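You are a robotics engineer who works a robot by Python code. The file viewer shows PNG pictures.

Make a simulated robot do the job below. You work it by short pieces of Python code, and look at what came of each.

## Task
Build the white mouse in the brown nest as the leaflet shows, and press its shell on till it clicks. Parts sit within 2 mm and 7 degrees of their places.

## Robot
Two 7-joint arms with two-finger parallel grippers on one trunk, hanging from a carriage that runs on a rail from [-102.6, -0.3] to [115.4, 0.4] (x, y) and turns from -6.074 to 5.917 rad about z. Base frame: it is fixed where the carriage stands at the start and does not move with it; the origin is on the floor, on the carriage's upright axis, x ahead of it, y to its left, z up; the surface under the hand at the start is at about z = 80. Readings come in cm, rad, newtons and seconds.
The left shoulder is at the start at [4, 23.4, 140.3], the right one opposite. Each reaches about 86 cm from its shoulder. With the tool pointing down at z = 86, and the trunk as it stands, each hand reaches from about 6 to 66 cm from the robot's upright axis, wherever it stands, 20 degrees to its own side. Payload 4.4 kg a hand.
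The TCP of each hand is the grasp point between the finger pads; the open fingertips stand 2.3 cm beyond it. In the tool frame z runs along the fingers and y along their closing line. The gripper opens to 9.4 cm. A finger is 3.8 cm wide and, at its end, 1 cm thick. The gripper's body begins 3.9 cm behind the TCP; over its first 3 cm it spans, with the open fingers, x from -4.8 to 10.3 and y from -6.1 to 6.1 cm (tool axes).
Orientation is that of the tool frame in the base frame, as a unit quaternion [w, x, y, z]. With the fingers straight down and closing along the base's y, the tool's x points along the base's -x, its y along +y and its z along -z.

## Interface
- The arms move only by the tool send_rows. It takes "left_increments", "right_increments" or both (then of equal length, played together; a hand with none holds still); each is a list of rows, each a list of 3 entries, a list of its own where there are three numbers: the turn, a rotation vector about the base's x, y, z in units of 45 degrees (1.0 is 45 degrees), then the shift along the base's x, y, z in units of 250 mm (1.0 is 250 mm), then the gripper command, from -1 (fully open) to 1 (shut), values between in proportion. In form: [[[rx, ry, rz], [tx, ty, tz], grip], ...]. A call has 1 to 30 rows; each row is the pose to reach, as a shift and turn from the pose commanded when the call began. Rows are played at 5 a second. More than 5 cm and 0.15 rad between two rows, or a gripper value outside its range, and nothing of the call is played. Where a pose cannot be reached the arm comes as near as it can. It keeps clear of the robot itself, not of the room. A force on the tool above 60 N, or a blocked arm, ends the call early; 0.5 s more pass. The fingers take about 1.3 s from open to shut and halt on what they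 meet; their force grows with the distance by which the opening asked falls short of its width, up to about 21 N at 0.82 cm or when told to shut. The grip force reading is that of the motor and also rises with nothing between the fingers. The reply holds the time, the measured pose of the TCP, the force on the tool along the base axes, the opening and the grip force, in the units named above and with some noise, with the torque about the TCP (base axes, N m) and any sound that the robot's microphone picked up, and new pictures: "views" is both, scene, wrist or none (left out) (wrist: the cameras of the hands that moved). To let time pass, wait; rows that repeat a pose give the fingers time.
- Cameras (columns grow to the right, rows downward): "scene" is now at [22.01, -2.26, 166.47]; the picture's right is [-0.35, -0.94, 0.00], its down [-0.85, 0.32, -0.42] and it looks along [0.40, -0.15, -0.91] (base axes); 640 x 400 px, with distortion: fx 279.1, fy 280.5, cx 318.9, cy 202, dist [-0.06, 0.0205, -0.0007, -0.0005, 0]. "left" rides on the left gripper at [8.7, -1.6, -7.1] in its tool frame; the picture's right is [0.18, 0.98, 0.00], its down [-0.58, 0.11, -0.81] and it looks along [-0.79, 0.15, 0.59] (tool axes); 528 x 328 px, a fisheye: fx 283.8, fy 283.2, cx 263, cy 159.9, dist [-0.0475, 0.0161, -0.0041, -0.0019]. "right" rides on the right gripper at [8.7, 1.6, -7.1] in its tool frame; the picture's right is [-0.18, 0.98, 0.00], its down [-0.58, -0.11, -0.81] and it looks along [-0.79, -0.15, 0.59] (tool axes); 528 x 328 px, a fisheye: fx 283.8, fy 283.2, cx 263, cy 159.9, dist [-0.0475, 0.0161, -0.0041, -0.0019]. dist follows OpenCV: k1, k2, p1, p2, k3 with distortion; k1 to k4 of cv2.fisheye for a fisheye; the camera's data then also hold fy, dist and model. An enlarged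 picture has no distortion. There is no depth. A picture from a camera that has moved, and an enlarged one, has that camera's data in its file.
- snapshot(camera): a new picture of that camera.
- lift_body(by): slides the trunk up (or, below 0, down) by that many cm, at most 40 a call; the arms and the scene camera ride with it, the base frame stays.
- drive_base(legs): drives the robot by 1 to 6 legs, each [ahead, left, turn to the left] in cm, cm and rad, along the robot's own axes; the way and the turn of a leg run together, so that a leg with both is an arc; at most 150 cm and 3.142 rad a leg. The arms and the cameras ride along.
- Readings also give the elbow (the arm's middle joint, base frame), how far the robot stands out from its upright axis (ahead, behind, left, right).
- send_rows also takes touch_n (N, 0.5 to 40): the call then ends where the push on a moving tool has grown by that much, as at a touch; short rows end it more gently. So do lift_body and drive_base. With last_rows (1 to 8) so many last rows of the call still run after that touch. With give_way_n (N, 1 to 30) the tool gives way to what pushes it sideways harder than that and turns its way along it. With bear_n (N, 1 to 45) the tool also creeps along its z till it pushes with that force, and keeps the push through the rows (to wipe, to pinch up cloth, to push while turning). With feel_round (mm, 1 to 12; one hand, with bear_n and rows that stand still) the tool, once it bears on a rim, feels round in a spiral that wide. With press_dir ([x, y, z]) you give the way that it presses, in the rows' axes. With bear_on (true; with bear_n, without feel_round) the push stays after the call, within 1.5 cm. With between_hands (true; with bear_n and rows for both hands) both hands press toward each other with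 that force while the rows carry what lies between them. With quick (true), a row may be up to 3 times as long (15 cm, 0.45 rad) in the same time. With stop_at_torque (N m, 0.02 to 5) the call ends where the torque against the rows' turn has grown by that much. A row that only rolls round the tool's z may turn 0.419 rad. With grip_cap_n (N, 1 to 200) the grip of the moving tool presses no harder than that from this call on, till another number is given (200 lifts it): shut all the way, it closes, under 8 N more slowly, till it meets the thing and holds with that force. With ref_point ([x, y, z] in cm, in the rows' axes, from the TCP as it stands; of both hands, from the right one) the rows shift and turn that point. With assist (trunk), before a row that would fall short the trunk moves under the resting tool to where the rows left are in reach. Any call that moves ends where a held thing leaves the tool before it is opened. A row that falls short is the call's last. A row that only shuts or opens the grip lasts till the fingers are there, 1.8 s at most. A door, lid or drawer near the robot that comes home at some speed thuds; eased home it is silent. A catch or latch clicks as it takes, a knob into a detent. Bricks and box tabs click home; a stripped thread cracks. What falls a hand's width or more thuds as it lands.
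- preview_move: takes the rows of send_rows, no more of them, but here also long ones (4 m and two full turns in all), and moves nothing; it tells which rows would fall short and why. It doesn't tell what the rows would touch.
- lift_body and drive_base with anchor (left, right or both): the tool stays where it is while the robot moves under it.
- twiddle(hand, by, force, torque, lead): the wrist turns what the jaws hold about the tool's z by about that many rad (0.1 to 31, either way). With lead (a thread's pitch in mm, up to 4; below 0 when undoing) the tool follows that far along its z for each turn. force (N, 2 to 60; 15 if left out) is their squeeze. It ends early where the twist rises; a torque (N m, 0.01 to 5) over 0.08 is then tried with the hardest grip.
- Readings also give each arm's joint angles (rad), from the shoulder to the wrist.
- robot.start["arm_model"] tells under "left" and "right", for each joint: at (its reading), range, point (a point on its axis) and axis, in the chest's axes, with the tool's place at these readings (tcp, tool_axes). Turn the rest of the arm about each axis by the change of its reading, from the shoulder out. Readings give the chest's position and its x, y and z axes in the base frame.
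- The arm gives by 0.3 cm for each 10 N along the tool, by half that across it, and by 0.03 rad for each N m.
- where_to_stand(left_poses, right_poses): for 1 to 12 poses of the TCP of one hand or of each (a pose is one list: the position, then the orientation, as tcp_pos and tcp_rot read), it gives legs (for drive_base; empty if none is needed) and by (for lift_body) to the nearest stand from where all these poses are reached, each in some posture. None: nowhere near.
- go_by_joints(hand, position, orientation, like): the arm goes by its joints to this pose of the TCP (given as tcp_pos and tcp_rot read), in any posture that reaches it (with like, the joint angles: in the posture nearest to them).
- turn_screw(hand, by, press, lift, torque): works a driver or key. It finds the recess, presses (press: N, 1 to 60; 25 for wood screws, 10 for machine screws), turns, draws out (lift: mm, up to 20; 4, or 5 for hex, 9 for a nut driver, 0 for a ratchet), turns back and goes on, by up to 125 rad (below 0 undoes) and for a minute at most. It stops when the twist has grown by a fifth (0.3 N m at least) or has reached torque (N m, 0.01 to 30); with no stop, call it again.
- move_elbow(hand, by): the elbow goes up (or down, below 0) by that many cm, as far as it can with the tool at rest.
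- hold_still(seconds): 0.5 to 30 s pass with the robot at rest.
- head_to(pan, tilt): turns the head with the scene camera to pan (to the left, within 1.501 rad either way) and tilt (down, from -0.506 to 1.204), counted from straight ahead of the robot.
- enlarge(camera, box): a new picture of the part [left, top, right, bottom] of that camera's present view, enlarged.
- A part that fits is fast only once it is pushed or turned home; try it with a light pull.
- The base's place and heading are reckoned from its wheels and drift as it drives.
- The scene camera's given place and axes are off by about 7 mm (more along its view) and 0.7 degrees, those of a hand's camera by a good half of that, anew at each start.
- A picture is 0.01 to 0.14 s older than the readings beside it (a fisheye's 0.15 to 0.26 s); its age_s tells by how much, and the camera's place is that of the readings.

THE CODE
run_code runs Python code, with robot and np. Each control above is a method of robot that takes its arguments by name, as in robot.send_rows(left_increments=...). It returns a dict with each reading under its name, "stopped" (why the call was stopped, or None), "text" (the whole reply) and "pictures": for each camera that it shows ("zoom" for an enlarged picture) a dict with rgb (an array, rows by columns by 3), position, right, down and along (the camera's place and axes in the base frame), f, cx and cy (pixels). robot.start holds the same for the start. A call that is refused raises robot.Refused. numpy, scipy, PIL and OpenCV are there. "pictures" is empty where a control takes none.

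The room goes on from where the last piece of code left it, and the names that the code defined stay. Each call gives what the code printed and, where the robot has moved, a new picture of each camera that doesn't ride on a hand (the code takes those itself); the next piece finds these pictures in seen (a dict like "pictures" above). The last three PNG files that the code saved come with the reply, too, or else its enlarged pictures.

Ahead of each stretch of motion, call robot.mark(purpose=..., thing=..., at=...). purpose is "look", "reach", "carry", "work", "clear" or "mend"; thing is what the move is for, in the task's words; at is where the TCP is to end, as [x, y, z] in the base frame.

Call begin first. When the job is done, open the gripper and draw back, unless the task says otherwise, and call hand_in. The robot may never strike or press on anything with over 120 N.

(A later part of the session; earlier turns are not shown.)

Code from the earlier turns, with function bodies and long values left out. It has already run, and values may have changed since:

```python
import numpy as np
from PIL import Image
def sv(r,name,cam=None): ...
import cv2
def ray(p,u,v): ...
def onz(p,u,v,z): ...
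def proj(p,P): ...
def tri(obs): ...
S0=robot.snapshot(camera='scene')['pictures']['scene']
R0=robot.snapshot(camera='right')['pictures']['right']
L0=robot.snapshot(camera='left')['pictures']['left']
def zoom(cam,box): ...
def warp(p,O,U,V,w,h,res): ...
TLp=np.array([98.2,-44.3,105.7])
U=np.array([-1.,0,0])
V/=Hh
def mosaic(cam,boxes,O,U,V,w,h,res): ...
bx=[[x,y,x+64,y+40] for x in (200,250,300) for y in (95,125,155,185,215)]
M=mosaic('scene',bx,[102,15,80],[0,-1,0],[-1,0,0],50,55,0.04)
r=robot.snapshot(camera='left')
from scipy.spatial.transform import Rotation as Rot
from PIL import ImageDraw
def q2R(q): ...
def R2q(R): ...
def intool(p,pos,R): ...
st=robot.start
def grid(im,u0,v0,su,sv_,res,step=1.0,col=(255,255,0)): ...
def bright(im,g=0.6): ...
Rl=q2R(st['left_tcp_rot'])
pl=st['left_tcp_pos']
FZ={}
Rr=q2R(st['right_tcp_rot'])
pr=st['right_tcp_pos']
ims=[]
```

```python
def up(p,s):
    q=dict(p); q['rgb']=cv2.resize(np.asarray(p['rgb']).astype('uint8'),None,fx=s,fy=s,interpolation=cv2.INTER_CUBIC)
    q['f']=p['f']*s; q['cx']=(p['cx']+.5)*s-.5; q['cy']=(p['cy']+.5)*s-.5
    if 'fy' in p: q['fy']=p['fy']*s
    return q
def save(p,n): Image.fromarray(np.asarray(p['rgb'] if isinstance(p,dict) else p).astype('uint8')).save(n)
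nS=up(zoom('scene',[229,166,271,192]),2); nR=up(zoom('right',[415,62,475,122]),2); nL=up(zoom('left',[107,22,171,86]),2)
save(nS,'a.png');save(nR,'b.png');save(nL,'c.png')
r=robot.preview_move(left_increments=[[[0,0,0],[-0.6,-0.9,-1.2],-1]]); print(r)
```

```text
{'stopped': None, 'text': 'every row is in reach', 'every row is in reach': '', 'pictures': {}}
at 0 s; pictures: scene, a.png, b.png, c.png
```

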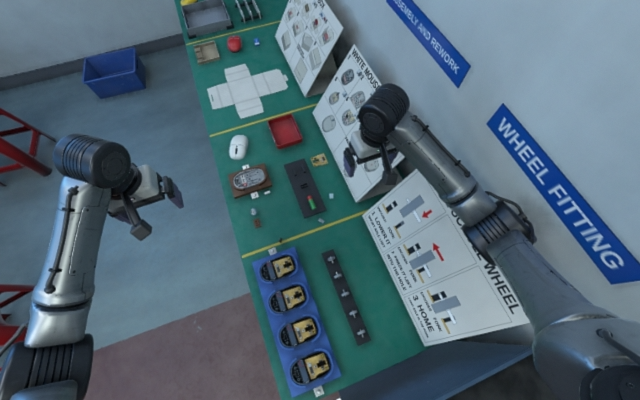

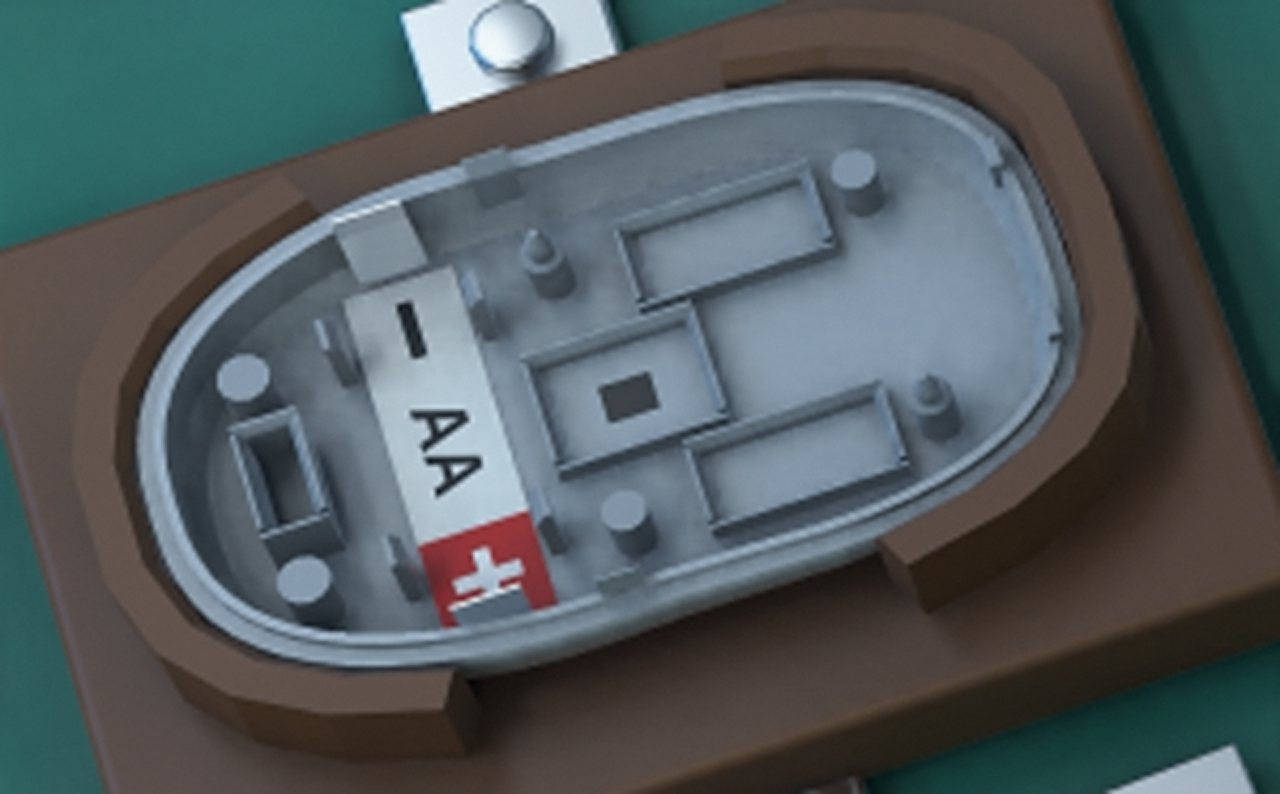

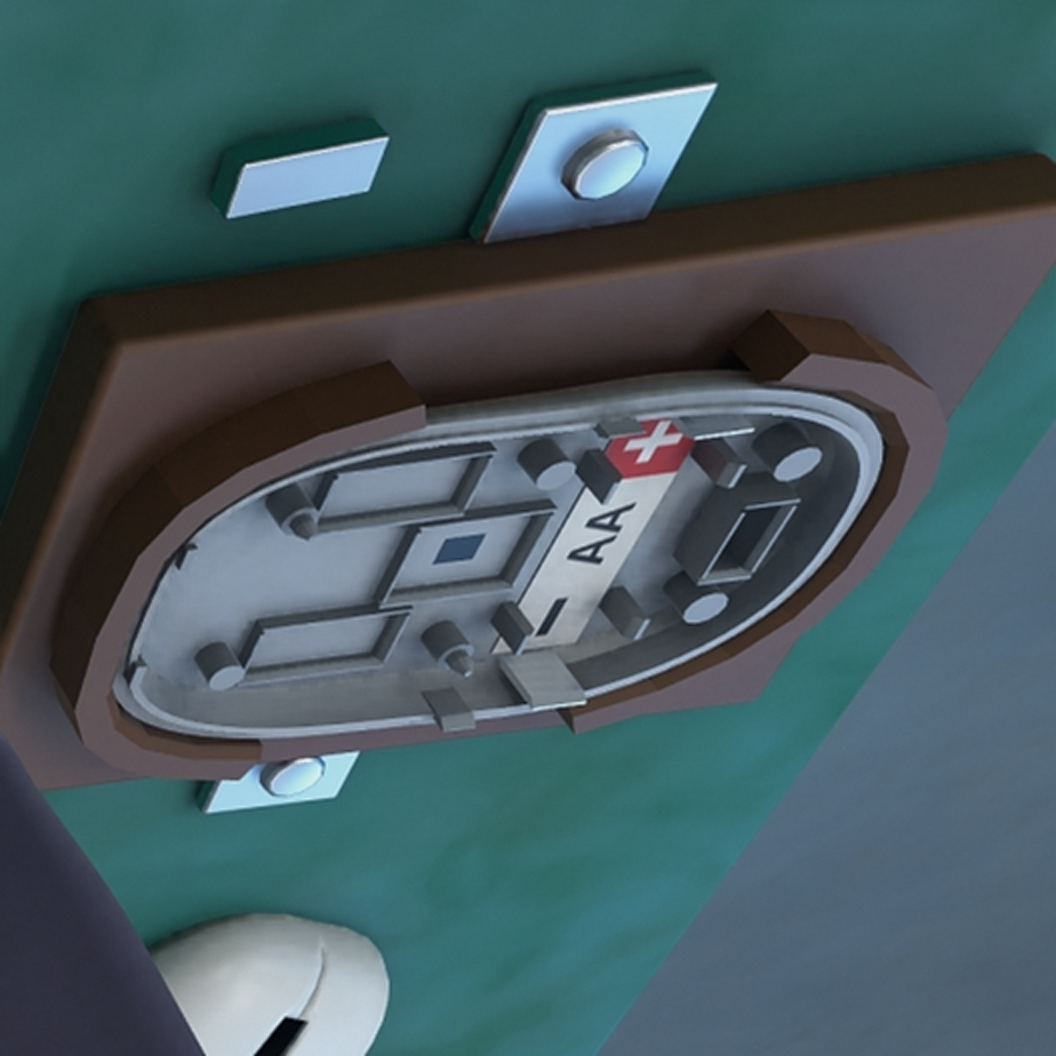

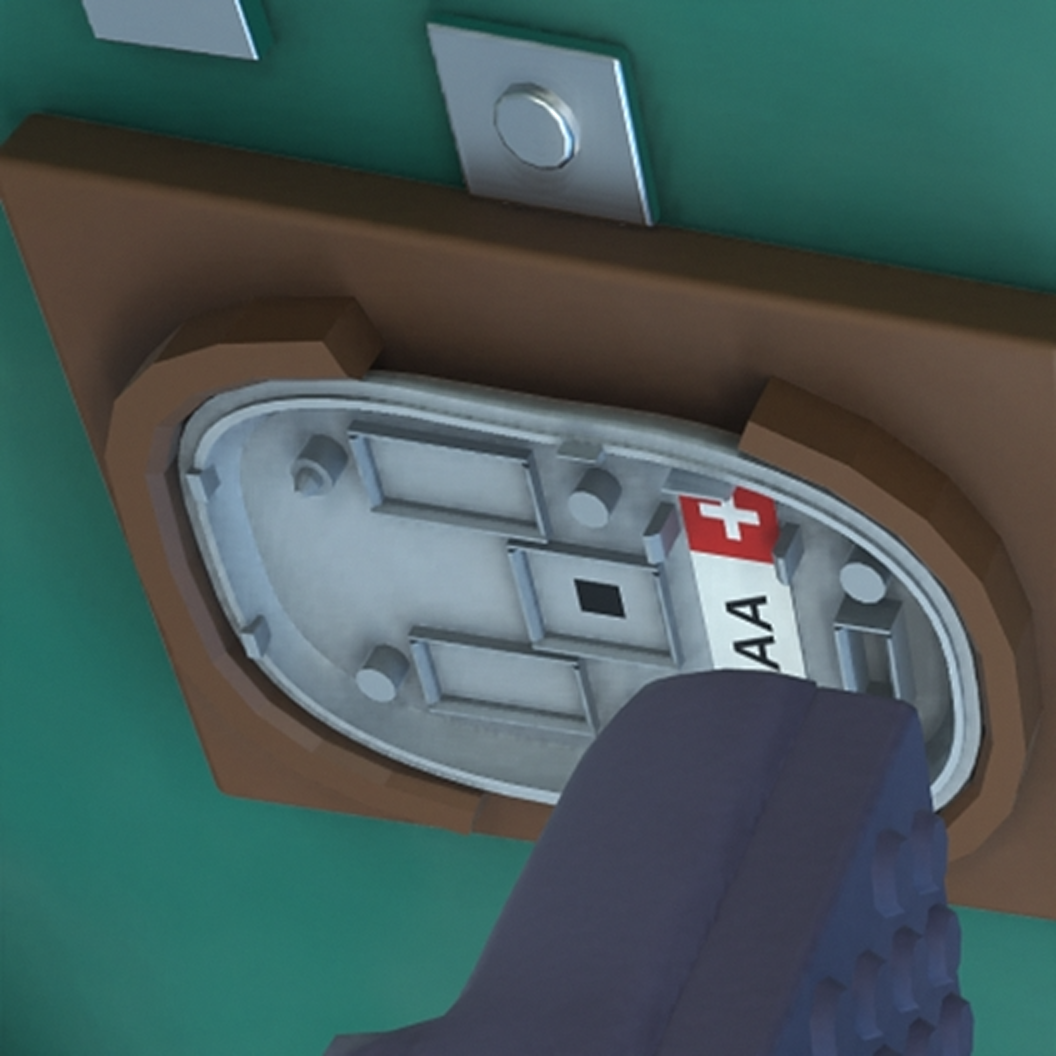

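```python
from scipy.optimize import least_squares
F={'postFL':dict(S=(853,169),R=(225,676),L=(376,683)),
'pinFR':dict(S=(931,376),R=(308,538),L=(299,492)),
'postRR':dict(S=(624,510),R=(556,474),L=(589,508)),
'pinRL':dict(S=(536,230),R=(467,674)),
'win':dict(S=(627,397),R=(461,549),L=(600,598)),
'bpostR':dict(S=(303,580),R=(798,463),L=(862,582)),
'bpostL':dict(S=(243,376),R=(706,607)),
'plus':dict(S=(488,575),R=(653,440),L=(729,515)),
'lRL':dict(S=(520,355),R=(516,587),L=(676,666)),'lFL':dict(S=(693,305),R=(385,602),L=(528,645)),'lFR':dict(S=(727,415),R=(420,524),L=(508,545)),'lRR':dict(S=(558,470),R=(553,512),L=(660,566)),
'aRL':dict(S=(614,228),R=(386,663),L=(592,730)),'aFL':dict(S=(808,165),L=(431,708)),'aFR':dict(S=(833,240),R=(263,626),L=(412,640)),'aRR':dict(S=(640,305),R=(412,611),L=(579,664)),
'bRL':dict(S=(683,441),R=(467,512),L=(546,536)),'bFL':dict(S=(882,381),L=(374,508)),'bFR':dict(S=(908,460),R=(337,465),L=(349,433)),'bRR':dict(S=(713,524),R=(495,455),L=(530,460)),
'dRL':dict(S=(230,428),R=(751,579)),'dFL':dict(S=(295,408),R=(698,585)),'dFR':dict(S=(330,512),R=(747,507),L=(835,624)),'dRR':dict(S=(263,535),R=(801,501),L=(893,632)),
'w1a':dict(R=(371,191),L=(257,59)),'w1b':dict(R=(227,218),L=(95,39)),
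'nwFRtop':dict(S=(908,562),R=(425,404),L=(323,342)),'nwFRbot':dict(S=(928,611),R=(390,360),L=(356,298)),
'nwRRtop':dict(S=(446,707),R=(812,354),L=(740,447)),'nwRRbot':dict(S=(468,752),R=(770,311),L=(773,377)),
'ctL_r':dict(S=(331,222),R=(585,702)),'ctL_f':dict(S=(400,203),R=(531,709)),
'ctR_r':dict(S=(449,608),R=(754,430)),'ctR_f':dict(S=(521,588),R=(696,438)),
'tabL_f':dict(S=(508,148),R=(445,730)),'tabL_r':dict(S=(463,159),R=(476,726)),
}
cams0=dict(S=nS,R=nR,L=nL)
def pert(p,d):
    q=dict(p); R=Rot.from_rotvec(d[3:6]).as_matrix(); q['position']=np.array(p['position'])+d[:3]
    for k in('right','down','along'): q[k]=R@np.array(p[k])
    return q
def bundle(cams,F,sp=0.4,sr=0.008,px=2.0):
    ck=list(cams); fk=[k for k in F if len([c for c in F[k] if c in cams])>1]
    X0=np.array([tri([(cams[c],*F[k][c]) for c in F[k] if c in cams])[0] for k in fk])
    def res(x,split=False):
        D=x[:6*len(ck)].reshape(-1,6); X=x[6*len(ck):].reshape(-1,3); out=[]; info={}
        for i,c in enumerate(ck):
            q=pert(cams[c],D[i]); idx=[j for j,k in enumerate(fk) if c in F[k]]
            e=proj(q,X[idx])-np.array([F[fk[j]][c] for j in idx]); out.append(e.ravel()/px)
            for j,ee in zip(idx,e): info.setdefault(fk[j],[]).append(round(float(np.linalg.norm(ee)),1))
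            s=1.7 if c.startswith('S') else 1
            out.append(D[i,:3]/sp/s*1.7); out.append(D[i,3:]/sr/s*1.7)
        return info if split else np.concatenate(out)
    s=least_squares(res,np.r_[np.zeros(6*len(ck)),X0.ravel()],loss='soft_l1',x_scale='jac')
    D=s.x[:6*len(ck)].reshape(-1,6); X=s.x[6*len(ck):].reshape(-1,3)
    return dict(zip(ck,D)),dict(zip(fk,X)),res(s.x,True)
D0,X0,info=bundle(cams0,F)
print(D0)
for k in X0: print(k,X0[k],X0[k]-X0['win'],info[k])
```

```text
{'S': array([-0.078,  0.145, -0.034,  0.004,  0.003, -0.007]), 'R': array([ 0.139, -0.007, -0.436, -0.004,  0.004,  0.005]), 'L': array([-0.101, -0.041,  0.592, -0.001, -0.004, -0.004])}
postFL [77.326  0.168 82.033] [ 1.634 -3.298  0.578] [1.5, 1.3, 1.4]
pinFR [74.097  0.119 82.452] [-1.595 -3.348  0.997] [3.4, 2.5, 1.2]
postRR [73.879  3.856 82.054] [-1.813  0.389  0.6  ] [0.8, 0.5, 0.4]
pinRL [77.506  3.811 82.576] [1.814 0.344 1.121] [0.1, 0.2]
win [75.692  3.467 81.455] [0. 0. 0.] [1.3, 1.0, 0.9]
bpostR [74.279  7.489 82.125] [-1.413  4.022  0.67 ] [1.4, 1.0, 1.2]
bpostL [77.121  7.494 82.13 ] [1.429 4.028 0.675] [0.8, 1.1]
plus [73.978  5.568 81.48 ] [-1.714  2.101  0.025] [1.1, 2.0, 1.5]
lRL [76.434  4.465 81.782] [0.742 0.998 0.327] [2.9, 0.9, 2.6]
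lFL [76.386  2.422 81.8  ] [ 0.694 -1.045  0.345] [0.2, 1.8, 1.9]
lFR [74.91   2.443 81.659] [-0.782 -1.024  0.204] [0.8, 2.0, 1.2]
lRR [74.947  4.465 81.606] [-0.745  0.998  0.151] [0.1, 4.5, 2.8]
aRL [77.769  3.003 81.738] [ 2.077 -0.464  0.283] [1.1, 2.0, 0.6]
aFL [77.849  0.674 81.642] [ 2.156 -2.793  0.187] [1.3, 1.9]
aFR [76.73   0.686 81.653] [ 1.037 -2.78   0.198] [1.1, 3.2, 1.2]
aRR [76.701  3.011 81.671] [ 1.009 -0.456  0.216] [1.0, 2.1, 0.6]
bRL [74.682  3.015 81.74 ] [-1.01  -0.452  0.285] [2.4, 0.2, 3.2]
bFL [74.741  0.659 81.587] [-0.952 -2.807  0.132] [0.4, 0.5]
bFR [73.565  0.669 81.675] [-2.127 -2.798  0.22 ] [0.9, 8.7, 1.0]
bRR [73.583  3.    81.658] [-2.109 -0.466  0.204] [1.5, 3.1, 2.8]
dRL [76.435  7.779 82.273] [0.743 4.312 0.819] [0.9, 1.3]
dFL [76.455  7.023 82.225] [0.763 3.557 0.77 ] [1.0, 1.6]
dFR [74.957  7.013 82.232] [-0.735  3.547  0.777] [2.4, 1.5, 1.3]
dRR [74.96   7.802 82.217] [-0.732  4.335  0.762] [2.3, 1.1, 2.0]
w1a [69.414  0.178 80.23 ] [-6.278 -3.289 -1.225] [0.7, 0.6]
w1b [69.527 -1.805 80.223] [-6.165 -5.272 -1.232] [0.6, 0.5]
nwFRtop [71.877  1.012 82.365] [-3.815 -2.455  0.91 ] [0.7, 0.8, 0.6]
nwFRbot [71.9    1.021 81.148] [-3.792 -2.446 -0.307] [1.0, 0.7, 0.6]
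nwRRtop [71.911  6.341 82.481] [-3.781  2.875  1.026] [2.0, 2.5, 27.0]
nwRRbot [71.98   6.405 81.208] [-3.712  2.938 -0.246] [1.8, 1.2, 0.6]
ctL_r [78.409  5.983 82.671] [2.717 2.517 1.216] [0.4, 0.6]
ctL_f [78.422  5.177 82.613] [2.73  1.71  1.158] [1.5, 2.8]
ctR_r [73.014  5.992 82.654] [-2.678  2.525  1.199] [0.4, 0.5]
ctR_f [72.976  5.164 82.664] [-2.717  1.697  1.209] [1.4, 2.0]
tabL_f [78.567  3.815 82.771] [2.875 0.348 1.316] [0.3, 0.4]
tabL_r [78.632  4.345 82.726] [2.94  0.879 1.272] [0.5, 0.6]
at 0 s; pictures: none, as the robot has not moved
```

```python
for b,t in (((362,216),(420,168)),((424,346),(530,322)),((305,96),(344,27))):
    B=onz(S0,*b,80); d=ray(S0,*t); o=S0['position']; T=o+d*(B[0]-o[0])/d[0]; print(B,T, o+d*(-44.5-o[1])/d[1])
AM=st['arm_model']
def fk(h,q):
    m=AM[h]; R=np.eye(3); t=np.zeros(3); pts=[];axs=[]
    for i in range(7):
        a=np.array(m['axis'][i]); a=a/np.linalg.norm(a); p=np.array(m['point'][i]); pts.append(R@p+t); axs.append(R@a)
        Ri=Rot.from_rotvec(a*(q[i]-m['at'][i])).as_matrix()
        t=t+R@(p-Ri@p); R=R@Ri
    return R@np.array(m['tcp'])+t, R@np.array(m['tool_axes']).T, np.array(pts), np.array(axs)
def Rz(a): return Rot.from_rotvec([0,0,np.radians(a)]).as_matrix()
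def Rx(a): return Rot.from_rotvec([np.radians(a),0,0]).as_matrix()
def Ry(a): return Rot.from_rotvec([0,np.radians(a),0]).as_matrix()
RD=np.diag([-1.,1,-1])
def ikpath(h,q,P,R,chest,n=40):
    q=np.array(q,float); p0,R0,_,_=fk(h,q); P=np.array(P)-chest; rv=Rot.from_matrix(R@R0.T).as_rotvec(); lo,hi=np.array(AM[h]['range']).T
    for s in np.linspace(0,1,n):
        pt=p0+(P-p0)*s; Rt=Rot.from_rotvec(rv*s).as_matrix()@R0
        for it in range(4):
            p,Rr_,pts,axs=fk(h,q); e=np.r_[(pt-p)/30,Rot.from_matrix(Rt@Rr_.T).as_rotvec()]
            J=np.vstack([np.cross(axs,p-pts).T/30,axs.T]); q=np.clip(q+J.T@np.linalg.solve(J@J.T+1e-4*np.eye(6),e),lo,hi)
    p,Rr_,pts,axs=fk(h,q)
    return q,pts[3]+chest,np.linalg.norm(p-P)
ch=np.array([29,0,140.4])
for h,P,psi in (('left',[69,-1,82.3],-90),('left',[51,0,83],-45),('right',[53,-15,82.3],35),('right',[60.4,-21.4,82.3],-20),('right',[75.6,-22.5,82.3],-89),('right',[75.7,3.5,84],89)):
    print(h,P,*ikpath(h,AM[h]['at'],P,Rz(psi)@RD,ch))
print(robot.where_to_stand(left_poses=[[92,3.8,83]+R2q(Rz(-20)@RD),[51,0,83]+R2q(Rz(-45)@RD)],right_poses=[[53,-15,82.3]+R2q(Rz(35)@RD),[77.3,2,84]+R2q(Rz(90)@RD)])['text'])
```

```text
[ 49.918 -28.196  80.   ] [ 49.918 -42.164 102.193] [ 51.552 -44.5    98.43 ]
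[  7.8   -28.478  80.   ] [  7.8   -43.18  106.153] [  7.341 -44.5   104.207]
[107.541 -28.273  80.   ] [107.541 -43.802 106.222] [108.978 -44.5   105.209]
left [69, -1, 82.3] [ 0.573  0.148 -1.341  1.255  0.613 -1.313 -0.452] [ 53.919  25.935 109.291] 2.65971816199359e-12
left [51, 0, 83] [ 0.223  0.281 -1.332  1.714  0.283 -1.495  0.525] [ 41.855  30.919 104.661] 4.2037776409319055e-13
right [53, -15, 82.3] [-0.002  0.547 -0.964  1.854  0.304 -1.397  0.371] [ 34.711 -40.721 107.07 ] 1.756348964123088e-13
right [60.4, -21.4, 82.3] [-0.057  0.464 -0.588  1.738  0.35  -1.428  0.955] [ 33.649 -38.633 106.031] 1.2063542588940128e-13
right [75.6, -22.5, 82.3] [ 0.222  0.161 -0.272  1.29   0.213 -1.468  1.766] [ 44.124 -28.628 104.875] 8.038873388460929e-13
right [75.7, 3.5, 84] [ 0.641 -0.    -1.21   0.996  0.618 -1.31  -0.604] [ 56.3   -20.488 111.053] 2.0702631699595164e-11
legs: [[45.12, 0.15, 0.0]]
by: -10.0
at 0 s; pictures: scene
```

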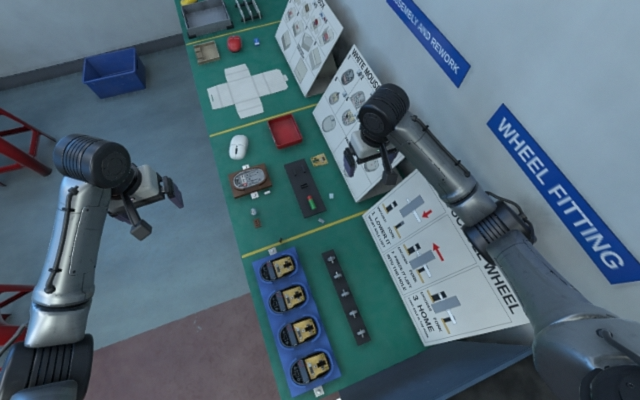

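```python
def dstand(P):
    a=np.array([-28.3,80.]); b=np.array([-44,106.]); p=np.array(P)[...,1:]; t=np.clip(((p-a)@(b-a))/((b-a)@(b-a)),0,1)
    return np.linalg.norm(p-(a+t[...,None]*(b-a)),axis=-1)
poses=[('w1',[69,-1,82.3],90),('nest',[75.7,2,84],90),('w2',[53,-15,82.3],37),('nest',[75.7,2,84],90),('lens',[60.4,-21.4,82.3],-20),('board',[75.6,-22.5,82.3],-89),('nest',[75.7,2,84],89),('wheel',[64,5.4,83],90),('dong',[51,0,83],140),('bat',[60,-14,83],0),('nest',[75.7,5.5,84],179),('shell',[92,3.8,83],20)]
for X,hd in((28,25),(28,35),(25,45),(22,55)):
    q=AM['right']['at']; print(X,hd); Rh=Rz(hd); c=np.array([X,0,140.4]); sh=c+Rh@np.array([4,-23.43,0])
    for n,P,psi in poses:
        q,e,err=ikpath('right',q,Rh.T@(np.array(P)-c),Rh.T@Rz(psi)@RD,np.zeros(3),n=15); e=Rh@e+c
        w=np.array(P)+[0,0,16.2]; d=np.linalg.norm(w-sh); ax=(w-sh)/d
        circ=np.array([sh+Rot.from_rotvec(ax*t).apply(e-sh) for t in np.linspace(0,6.28,60)])
        print('  ',n,np.round(q,2),np.round(e,0),'reach %.0f err %.1f clear %.0f worst %.0f'%(d,err,dstand(e),dstand(circ).min()))
```

```text
28 25
   w1 [ 0.29  0.54 -0.99  1.6   0.55 -1.33 -0.28] [ 59. -30. 109.] reach 53 err 0.0 clear 13 worst 13
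   nest [ 0.43  0.47 -0.97  1.43  0.63 -1.35 -0.39] [ 62. -26. 110.] reach 57 err 0.0 clear 17 worst 17
   w2 [-0.34  0.72 -0.73  1.99  0.26 -1.25  0.66] [ 44. -44. 112.] reach 44 err 0.0 clear 6 worst 5
   nest [ 0.43  0.48 -0.98  1.43  0.64 -1.35 -0.38] [ 62. -26. 110.] reach 57 err 0.0 clear 17 worst 17
   lens [-0.47  0.64 -0.3   1.9   0.41 -1.24  1.24] [ 41. -44. 112.] reach 46 err 0.0 clear 6 worst 5
   board [-0.15  0.37  0.07  1.57  0.38 -1.44  1.93] [ 45. -33. 106.] reach 54 err 0.0 clear 9 worst 6
   nest [ 0.45  0.49 -1.01  1.43  0.66 -1.33 -0.35] [ 63. -26. 110.] reach 57 err 0.0 clear 17 worst 17
   wheel [ 0.32  0.42 -1.1   1.61  0.48 -1.4  -0.13] [ 58. -26. 107.] reach 53 err 0.0 clear 16 worst 16
   dong [ 0.3   0.55 -1.46  1.88  0.36 -1.37 -0.61] [ 58. -31. 108.] reach 47 err 0.0 clear 13 worst 10
   bat [-0.27  0.65 -0.57  1.92  0.37 -1.33  1.11] [ 45. -41. 110.] reach 45 err 0.0 clear 5 worst 5
   nest [ 0.72  0.48 -1.44  1.36  0.87 -1.17 -1.71] [ 69. -23. 115.] reach 58 err 0.0 clear 22 worst 20
   shell [ 0.77  0.19 -0.83  0.53  0.73 -1.13  0.32] [ 68. -12. 115.] reach 69 err 0.0 clear 32 worst 32
28 35
   w1 [ 0.14  0.67 -0.88  1.7   0.55 -1.29 -0.17] [ 62. -31. 110.] reach 51 err 0.0 clear 13 worst 13
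   nest [ 0.29  0.63 -0.85  1.57  0.65 -1.32 -0.28] [ 65. -27. 111.] reach 54 err 0.0 clear 17 worst 16
   w2 [-0.52  0.74 -0.61  2.02  0.21 -1.17  0.79] [ 48. -43. 114.] reach 43 err 0.0 clear 8 worst 7
   nest [ 0.29  0.64 -0.87  1.57  0.65 -1.32 -0.28] [ 65. -27. 111.] reach 54 err 0.0 clear 17 worst 16
   lens [-0.67  0.65 -0.17  1.94  0.41 -1.13  1.35] [ 44. -44. 115.] reach 45 err 0.0 clear 9 worst 7
   board [-0.35  0.42  0.21  1.64  0.47 -1.38  2.01] [ 47. -35. 107.] reach 52 err 0.0 clear 9 worst 7
   nest [ 0.32  0.65 -0.91  1.57  0.67 -1.3  -0.24] [ 66. -27. 111.] reach 54 err 0.0 clear 17 worst 16
   wheel [ 0.21  0.54 -1.    1.72  0.48 -1.38 -0.03] [ 62. -26. 108.] reach 51 err 0.0 clear 16 worst 16
   dong [ 0.18  0.64 -1.36  1.94  0.31 -1.35 -0.5 ] [ 61. -29. 109.] reach 45 err 0.0 clear 14 worst 10
   bat [-0.45  0.71 -0.46  1.97  0.36 -1.23  1.25] [ 50. -42. 113.] reach 44 err 0.0 clear 7 worst 6
   nest [ 0.62  0.67 -1.34  1.5   0.83 -1.15 -1.6 ] [ 72. -23. 115.] reach 55 err 0.0 clear 23 worst 19
   shell [ 0.58  0.44 -0.71  0.88  0.73 -1.22  0.46] [ 70. -16. 113.] reach 66 err 0.0 clear 27 worst 27
25 45
   w1 [-0.    0.79 -0.73  1.73  0.6  -1.2  -0.12] [ 64. -30. 113.] reach 50 err 0.0 clear 15 worst 14
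   nest [ 0.15  0.78 -0.71  1.6   0.71 -1.24 -0.24] [ 66. -27. 113.] reach 53 err 0.0 clear 18 worst 17
   w2 [-0.69  0.74 -0.44  2.02  0.23 -1.08  0.85] [ 50. -42. 117.] reach 43 err 0.0 clear 11 worst 9
   nest [ 0.16  0.78 -0.73  1.6   0.72 -1.24 -0.23] [ 67. -27. 113.] reach 53 err 0.0 clear 18 worst 17
   lens [-0.83  0.63 -0.02  1.92  0.47 -1.03  1.39] [ 46. -44. 118.] reach 46 err 0.0 clear 12 worst 9
   board [-0.49  0.46  0.34  1.62  0.58 -1.29  2.04] [ 48. -35. 110.] reach 53 err 0.0 clear 9 worst 9
   nest [ 0.17  0.8  -0.76  1.6   0.73 -1.22 -0.2 ] [ 67. -27. 113.] reach 53 err 0.0 clear 19 worst 17
   wheel [ 0.09  0.67 -0.85  1.76  0.51 -1.32  0.02] [ 63. -25. 110.] reach 49 err 0.0 clear 18 worst 16
   dong [ 0.05  0.74 -1.2   1.98  0.3  -1.3  -0.45] [ 63. -28. 111.] reach 44 err 0.0 clear 16 worst 11
   bat [-0.63  0.72 -0.28  1.97  0.4  -1.14  1.3 ] [ 51. -41. 115.] reach 44 err 0.0 clear 10 worst 8
   nest [ 0.48  0.84 -1.19  1.55  0.85 -1.1  -1.59] [ 72. -22. 117.] reach 54 err 0.0 clear 24 worst 19
   shell [ 0.46  0.61 -0.59  0.93  0.81 -1.19  0.47] [ 70. -16. 113.] reach 65 err 0.0 clear 28 worst 27
22 55
   w1 [-0.2   0.91 -0.57  1.75  0.66 -1.08 -0.06] [ 65. -28. 116.] reach 50 err 0.0 clear 19 worst 15
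   nest [-0.05  0.91 -0.55  1.62  0.8  -1.13 -0.2 ] [ 68. -25. 116.] reach 53 err 0.0 clear 21 worst 18
   w2 [-0.87  0.7  -0.26  2.    0.26 -0.98  0.88] [ 51. -40. 119.] reach 43 err 0.0 clear 14 worst 12
   nest [-0.04  0.93 -0.58  1.62  0.81 -1.12 -0.19] [ 68. -25. 116.] reach 53 err 0.0 clear 21 worst 18
   lens [-0.97  0.58  0.12  1.88  0.53 -0.93  1.39] [ 47. -42. 120.] reach 47 err 0.0 clear 14 worst 11
   board [-0.64  0.47  0.48  1.56  0.7  -1.2   2.05] [ 49. -35. 112.] reach 54 err 0.0 clear 11 worst 11
   nest [-0.03  0.93 -0.59  1.62  0.81 -1.11 -0.17] [ 68. -25. 117.] reach 53 err 0.0 clear 21 worst 18
   wheel [-0.08  0.79 -0.67  1.8   0.56 -1.23  0.06] [ 64. -24. 113.] reach 49 err 0.0 clear 20 worst 17
   dong [-0.13  0.84 -1.02  2.01  0.3  -1.21 -0.39] [ 64. -27. 113.] reach 43 err 0.0 clear 19 worst 13
   bat [-0.82  0.68 -0.07  1.95  0.45 -1.04  1.3 ] [ 51. -39. 118.] reach 45 err 0.0 clear 13 worst 11
   nest [ 0.28  1.   -1.01  1.58  0.9  -1.01 -1.58] [ 73. -21. 119.] reach 54 err 0.0 clear 27 worst 20
   shell [ 0.31  0.77 -0.48  0.95  0.93 -1.13  0.46] [ 70. -15. 115.] reach 65 err 0.0 clear 29 worst 29
at 0 s; pictures: none, as the robot has not moved
```

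```python
CUR=dict(scene=S0,right=R0,left=L0)
def look(cam,P,size,s=1,p=None):
    p=p or CUR[cam]; uv=proj(p,P)[0]; d=np.linalg.norm(np.array(P)-p['position']); h=max(size/d*p['f']/2,8)
    H,W=p['rgb'].shape[:2]
    b=[max(0,uv[0]-h),max(0,uv[1]-h),min(W,uv[0]+h),min(H,uv[1]+h)]
    z=zoom(cam,b)
    return up(z,s) if s!=1 else z
def side(ps,h=528):
    ims=[np.asarray(p['rgb'] if isinstance(p,dict) else p).astype('uint8') for p in ps]; H=max(i.shape[0] for i in ims)
    return np.hstack([np.pad(i,((0,H-i.shape[0]),(0,0),(0,0))) for i in ims])
Z0={}
Z0['wheel']=[look(c,[63.8,5.4,80.8],5) for c in('right','left','scene')]
Z0['board']=[look(c,[75.7,-22.5,80],7) for c in('right','left','scene')]
Z0['misc']=[look('scene',[51.2,-0.1,80.5],5),look('scene',[53.2,-14.9,80],5),look('right',[60.4,-21.4,80],4)]
save(side(Z0['wheel']),'a.png');save(side(Z0['board']),'b.png');save(side(Z0['misc']),'c.png')
```

```text
at 0 s; pictures: a.png, b.png, c.png
```

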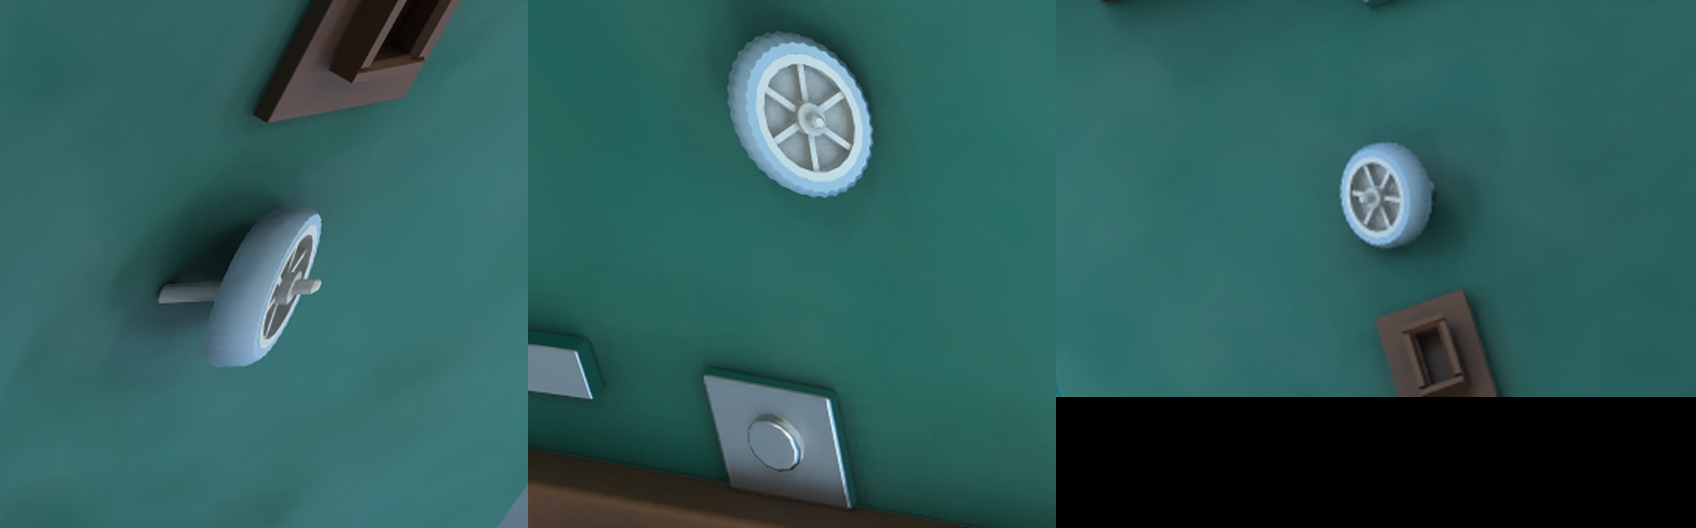

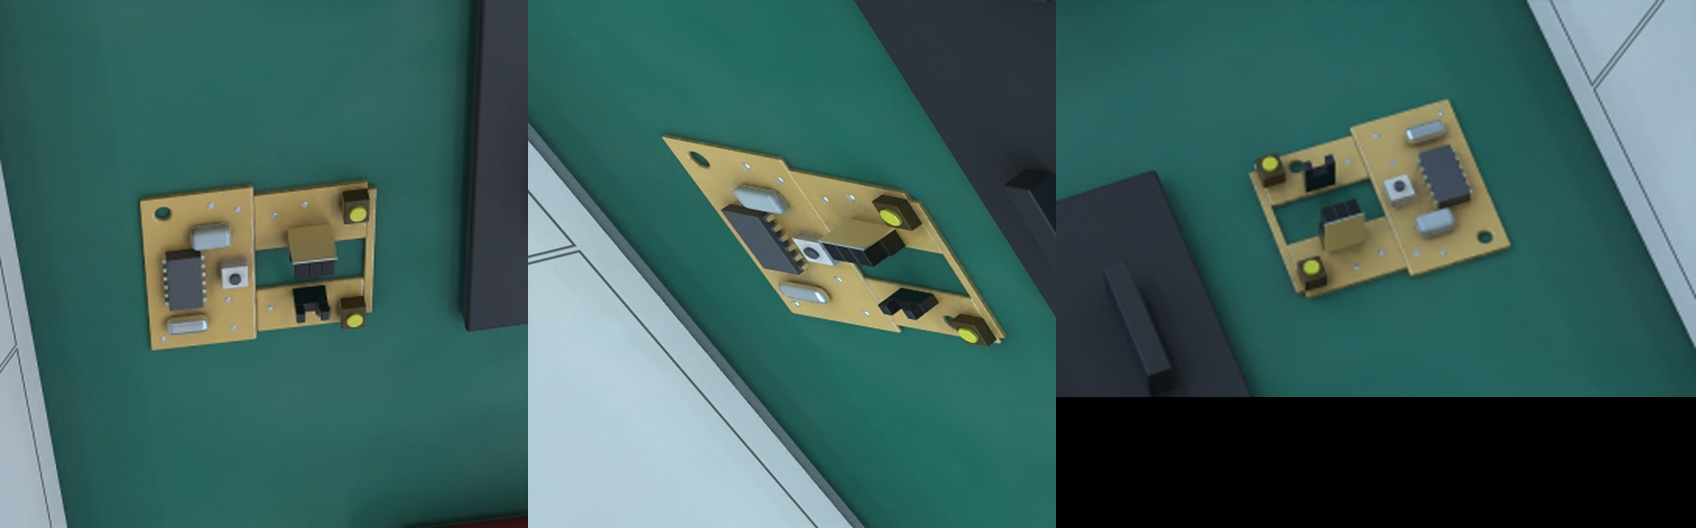

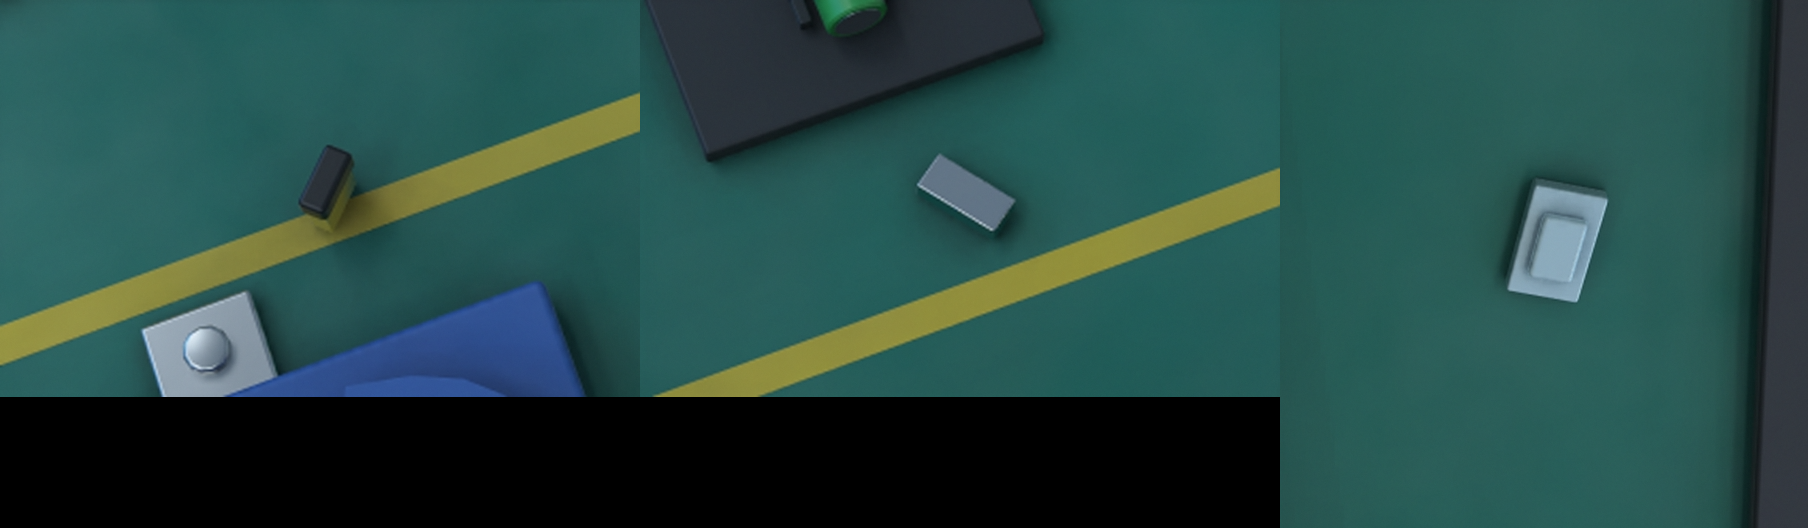

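```python
def camframe(p):
    q=dict(p); q['position']=np.zeros(3); q['right']=np.array([1.,0,0]); q['down']=np.array([0,1.,0]); q['along']=np.array([0,0,1.]); return q
FO={'m':zoom('right',[92,95,180,183]),'m2':zoom('right',[75,145,163,233]),'p':zoom('right',[350,58,438,146]),'p2':zoom('right',[355,125,443,213]),'body1':zoom('right',[70,215,158,303]),'body2':zoom('right',[305,200,420,288])}
gap_open=st['right_finger_gap']
LOG=[]
def show(r,h='right'):
    global last
    last=r; LOG.append(r)
    print('t',r['time'],'stop',r['stopped'],'pos',r[h+'_tcp_pos'],'rot',r[h+'_tcp_rot'],'F',r[h+'_ft_force'],'T',r[h+'_wrist_torque'],'gap',r[h+'_finger_gap'],'gf',r[h+'_gripper_force'])
    print('   q',r[h+'_joint angles'],'elbow',r[h+'_elbow'],'clear %.1f'%dstand(r[h+'_elbow']),'chest',r.get('chest position'))
    known=set(st.keys())
    for k in r:
        if k not in known: print('   ',k,':',r[k])
robot.mark(purpose='reach',thing='first weight',at=[75.7,25.9,110.4])
r=robot.drive_base(legs=[[23,0,0],[0,0,0.92]]); show(r); print(r['text'])
robot.mark(purpose='look',thing='mouse parts and leaflet',at=r['right_tcp_pos'])
r=robot.head_to(pan=-1.4,tilt=1.1); show(r)
def snap(cam='right'):
    CUR[cam]=robot.snapshot(camera=cam)['pictures'][cam]; return CUR[cam]
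save(snap('right'),'a.png')
```

```text
t 4.2 stop None pos [75.3, 26.24, 110.48] rot [0.0, -0.446, 0.895, -0.001] F [-0.1, 0.1, -0.4] T [-0.01, -0.03, -0.01] gap 9.4 gf 0.0
   q [0.623, 0.518, -0.499, 1.726, 0.773, -2.011, 0.569] elbow [70.74, -3.92, 114.88] clear 38.9 chest [22.83, 0.01, 140.3]
time: 4.2
left_tcp_pos: [38.99, 58.61, 114.6]
left_tcp_rot: [0.0, -0.447, 0.895, 0.001]
left_ft_force: [-0.1, 0.0, 0.3]
left_wrist_torque: [-0.01, -0.02, 0.01]
left_finger_gap: 9.43
left_gripper_force: 0.1
left_joint angles: [0.82, 0.468, -0.634, 1.6, 0.85, -2.011, 0.641]
left_elbow: [10.59, 48.03, 118.7]
right_tcp_pos: [75.3, 26.24, 110.48]
right_tcp_rot: [0.0, -0.446, 0.895, -0.001]
right_ft_force: [-0.1, 0.1, -0.4]
right_wrist_torque: [-0.01, -0.03, -0.01]
right_finger_gap: 9.4
right_gripper_force: 0.0
right_joint angles: [0.623, 0.518, -0.499, 1.726, 0.773, -2.011, 0.569]
right_elbow: [70.74, -3.92, 114.88]
trunk travel left (down, up): [-54.0, 23.0]
robot x, y, heading: [22.54, 0.21, 0.925]
stands out: [62.0, 9.4, 46.9, 48.9]
chest position: [22.83, 0.01, 140.3]
chest axes: [[0.6022, 0.7984, 0.0], [-0.7984, 0.6022, -0.0002], [-0.0001, 0.0001, 1.0]]
head pan, tilt: [-0.36, 1.134]
t 5.9 stop None pos [75.27, 26.26, 110.47] rot [-0.001, -0.446, 0.895, 0.0] F [0.5, -0.1, -0.3] T [0.02, 0.01, 0.05] gap 9.4 gf 0.1
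   q [0.623, 0.518, -0.499, 1.726, 0.773, -2.011, 0.569] elbow [70.74, -3.92, 114.88] clear 38.9 chest [22.82, 0.02, 140.3]
at 6 s; pictures: scene, a.png
```

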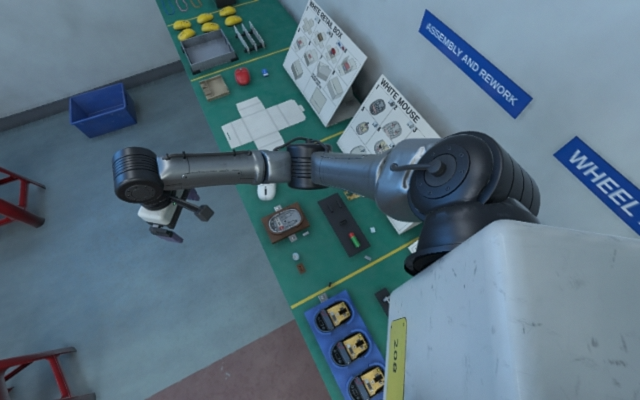

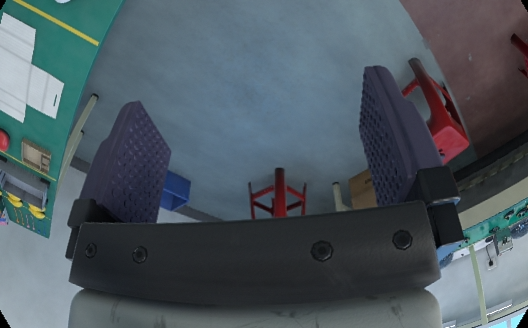

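```python
S1=snap('scene')
FO['m_b']=zoom('right',[92,95,180,183]); FO['p_b']=zoom('right',[350,58,438,146])
bx=[[x,y,x+64,y+40] for x in (335,385) for y in (70,100,130)]
save(mosaic('scene',bx,TLp,U,V,43.5,16,0.03),'a.png')
nS1=look('scene',[75.7,3.5,81.5],9,2)
CMD=dict(p=np.array([75.29,26.25,110.47]),R=Rz(np.degrees(0.9245))@RD,g=9.4)
def g2c(g): return float(np.clip(1-2*g/9.4,-1,1))
def mkrows(way,vmax=3.6,wmax=0.135,nmin=2,hold=0,ease=True,blend=0.0):
    # way: list of (p,R,g); smooth path through them
    P=[CMD['p']];Rs=[CMD['R']];G=[CMD['g']]
    for p,R,g in way:
        P.append(P[-1] if p is None else np.array(p,float)); Rs.append(Rs[-1] if R is None else R); G.append(G[-1] if g is None else g)
    rv=[Rot.from_matrix(Rs[i+1]@Rs[i].T).as_rotvec() for i in range(len(way))]
    L=np.array([max(np.linalg.norm(P[i+1]-P[i])/vmax,np.linalg.norm(rv[i])/wmax,1e-3) for i in range(len(way))]); C=np.r_[0,np.cumsum(L)]
    n=max(nmin,int(np.ceil(C[-1]+(2.0 if ease and C[-1]>0.3 else 0))))
    w=np.ones(n)
    if ease and n>=3:
        w=np.minimum(1,np.minimum(np.arange(1,n+1),np.arange(n,0,-1))/3.)
    s=np.cumsum(w)/w.sum()*C[-1]; out=[]
    def at(x):
        x=min(max(x,0),C[-1]); i=min(np.searchsorted(C,x,side='right')-1,len(way)-1); t=(x-C[i])/L[i]
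        return P[i]+(P[i+1]-P[i])*t, Rot.from_rotvec(rv[i]*t).as_matrix()@Rs[i], G[i]+(G[i+1]-G[i])*t
    for x in s:
        p,R,g=at(x); b=min(blend,x,C[-1]-x)
        if b>1e-6: p=np.mean([at(x+d)[0] for d in np.linspace(-b,b,9)],0)
        out.append((p,R,g))
    return out+[out[-1]]*hold
def torows(seq):
    return [[(Rot.from_matrix(R@CMD['R'].T).as_rotvec()/(np.pi/4)).tolist(),((p-CMD['p'])/25).tolist(),g2c(g)] for p,R,g in seq]
def play(seq,**kw):
    r=None
    for i in range(0,len(seq),30):
        part=seq[i:i+30]; rows=torows(part)
        pv=robot.preview_move(right_increments=rows)['text']
        if 'every row is in reach' not in pv: print('PREVIEW',pv); return None
        r=robot.send_rows(right_increments=rows,**kw); show(r)
        if r['stopped']:
            CMD['p']=np.array(r['right_tcp_pos']); CMD['g']=part[-1][2]; print(r['text'][:400]); break
        CMD['p'],CMD['R'],CMD['g']=part[-1]
    print('   cmd',CMD['p'],'err',np.array(r['right_tcp_pos'])-CMD['p'],np.degrees(Rot.from_matrix(q2R(r['right_tcp_rot'])@CMD['R'].T).as_rotvec()))
    return r
def go(way,vmax=3.6,wmax=0.135,nmin=2,hold=0,ease=True,blend=0.0,**kw):
    return play(mkrows(way,vmax,wmax,nmin,hold,ease,blend),**kw)
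robot.mark(purpose='reach',thing='first weight',at=[69.1,-0.8,91.5])
r=go([([69.1,-0.8,91.5],Rz(92)@RD,2.0)])
save(snap('right'),'b.png')
```

```text
t 8.9 stop None pos [69.05, -1.03, 91.32] rot [-0.001, 0.721, -0.693, 0.001] F [-0.2, 0.4, 0.1] T [-0.03, -0.02, -0.02] gap 1.96 gf 0.0
   q [-0.038, 1.154, -0.766, 2.03, 0.764, -1.147, 0.124] elbow [71.42, -29.34, 123.18] clear 22.6 chest [22.83, 0.1, 140.23]
    right joints allow a turn about the tool's z of : [4.363, -3.316]
   cmd [69.1 -0.8 91.5] err [-0.05 -0.23 -0.18] [ 0.003 -0.162  0.269]
at 9 s; pictures: scene, a.png, b.png
```

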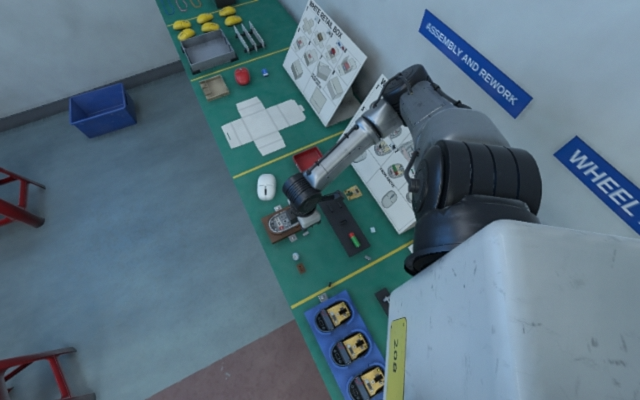

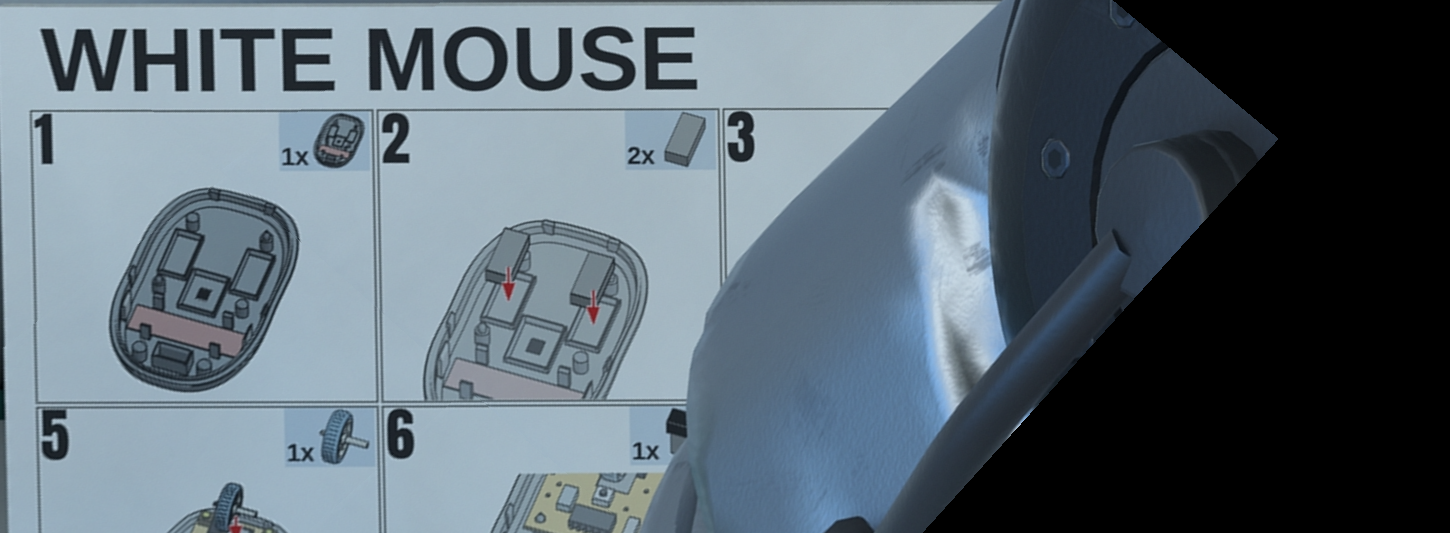

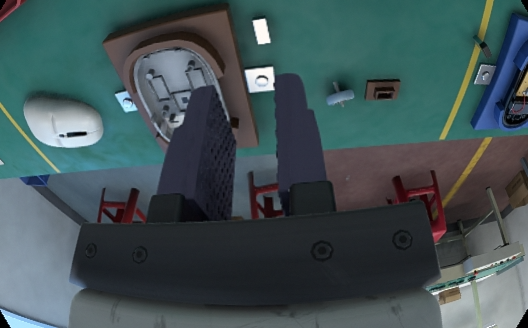

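```python
R1=CUR['right']; r1=last
FC={'m':zoom('right',[160,78,248,166]),'m2':zoom('right',[150,140,238,228]),'p':zoom('right',[255,65,343,153]),'p2':zoom('right',[260,135,348,223])}
save(side([bright(up(FO['m_b'],1.5)['rgb']),bright(up(FC['m'],1.5)['rgb'])]),'a.png')
save(side([bright(up(FO['p_b'],1.5)['rgb']),bright(up(FC['p'],1.5)['rgb'])]),'b.png')
save(side([bright(up(FO['m2'],1.5)['rgb']),bright(up(FC['m2'],1.5)['rgb'])]),'c.png')
```

```text
at 9 s; pictures: a.png, b.png, c.png
```

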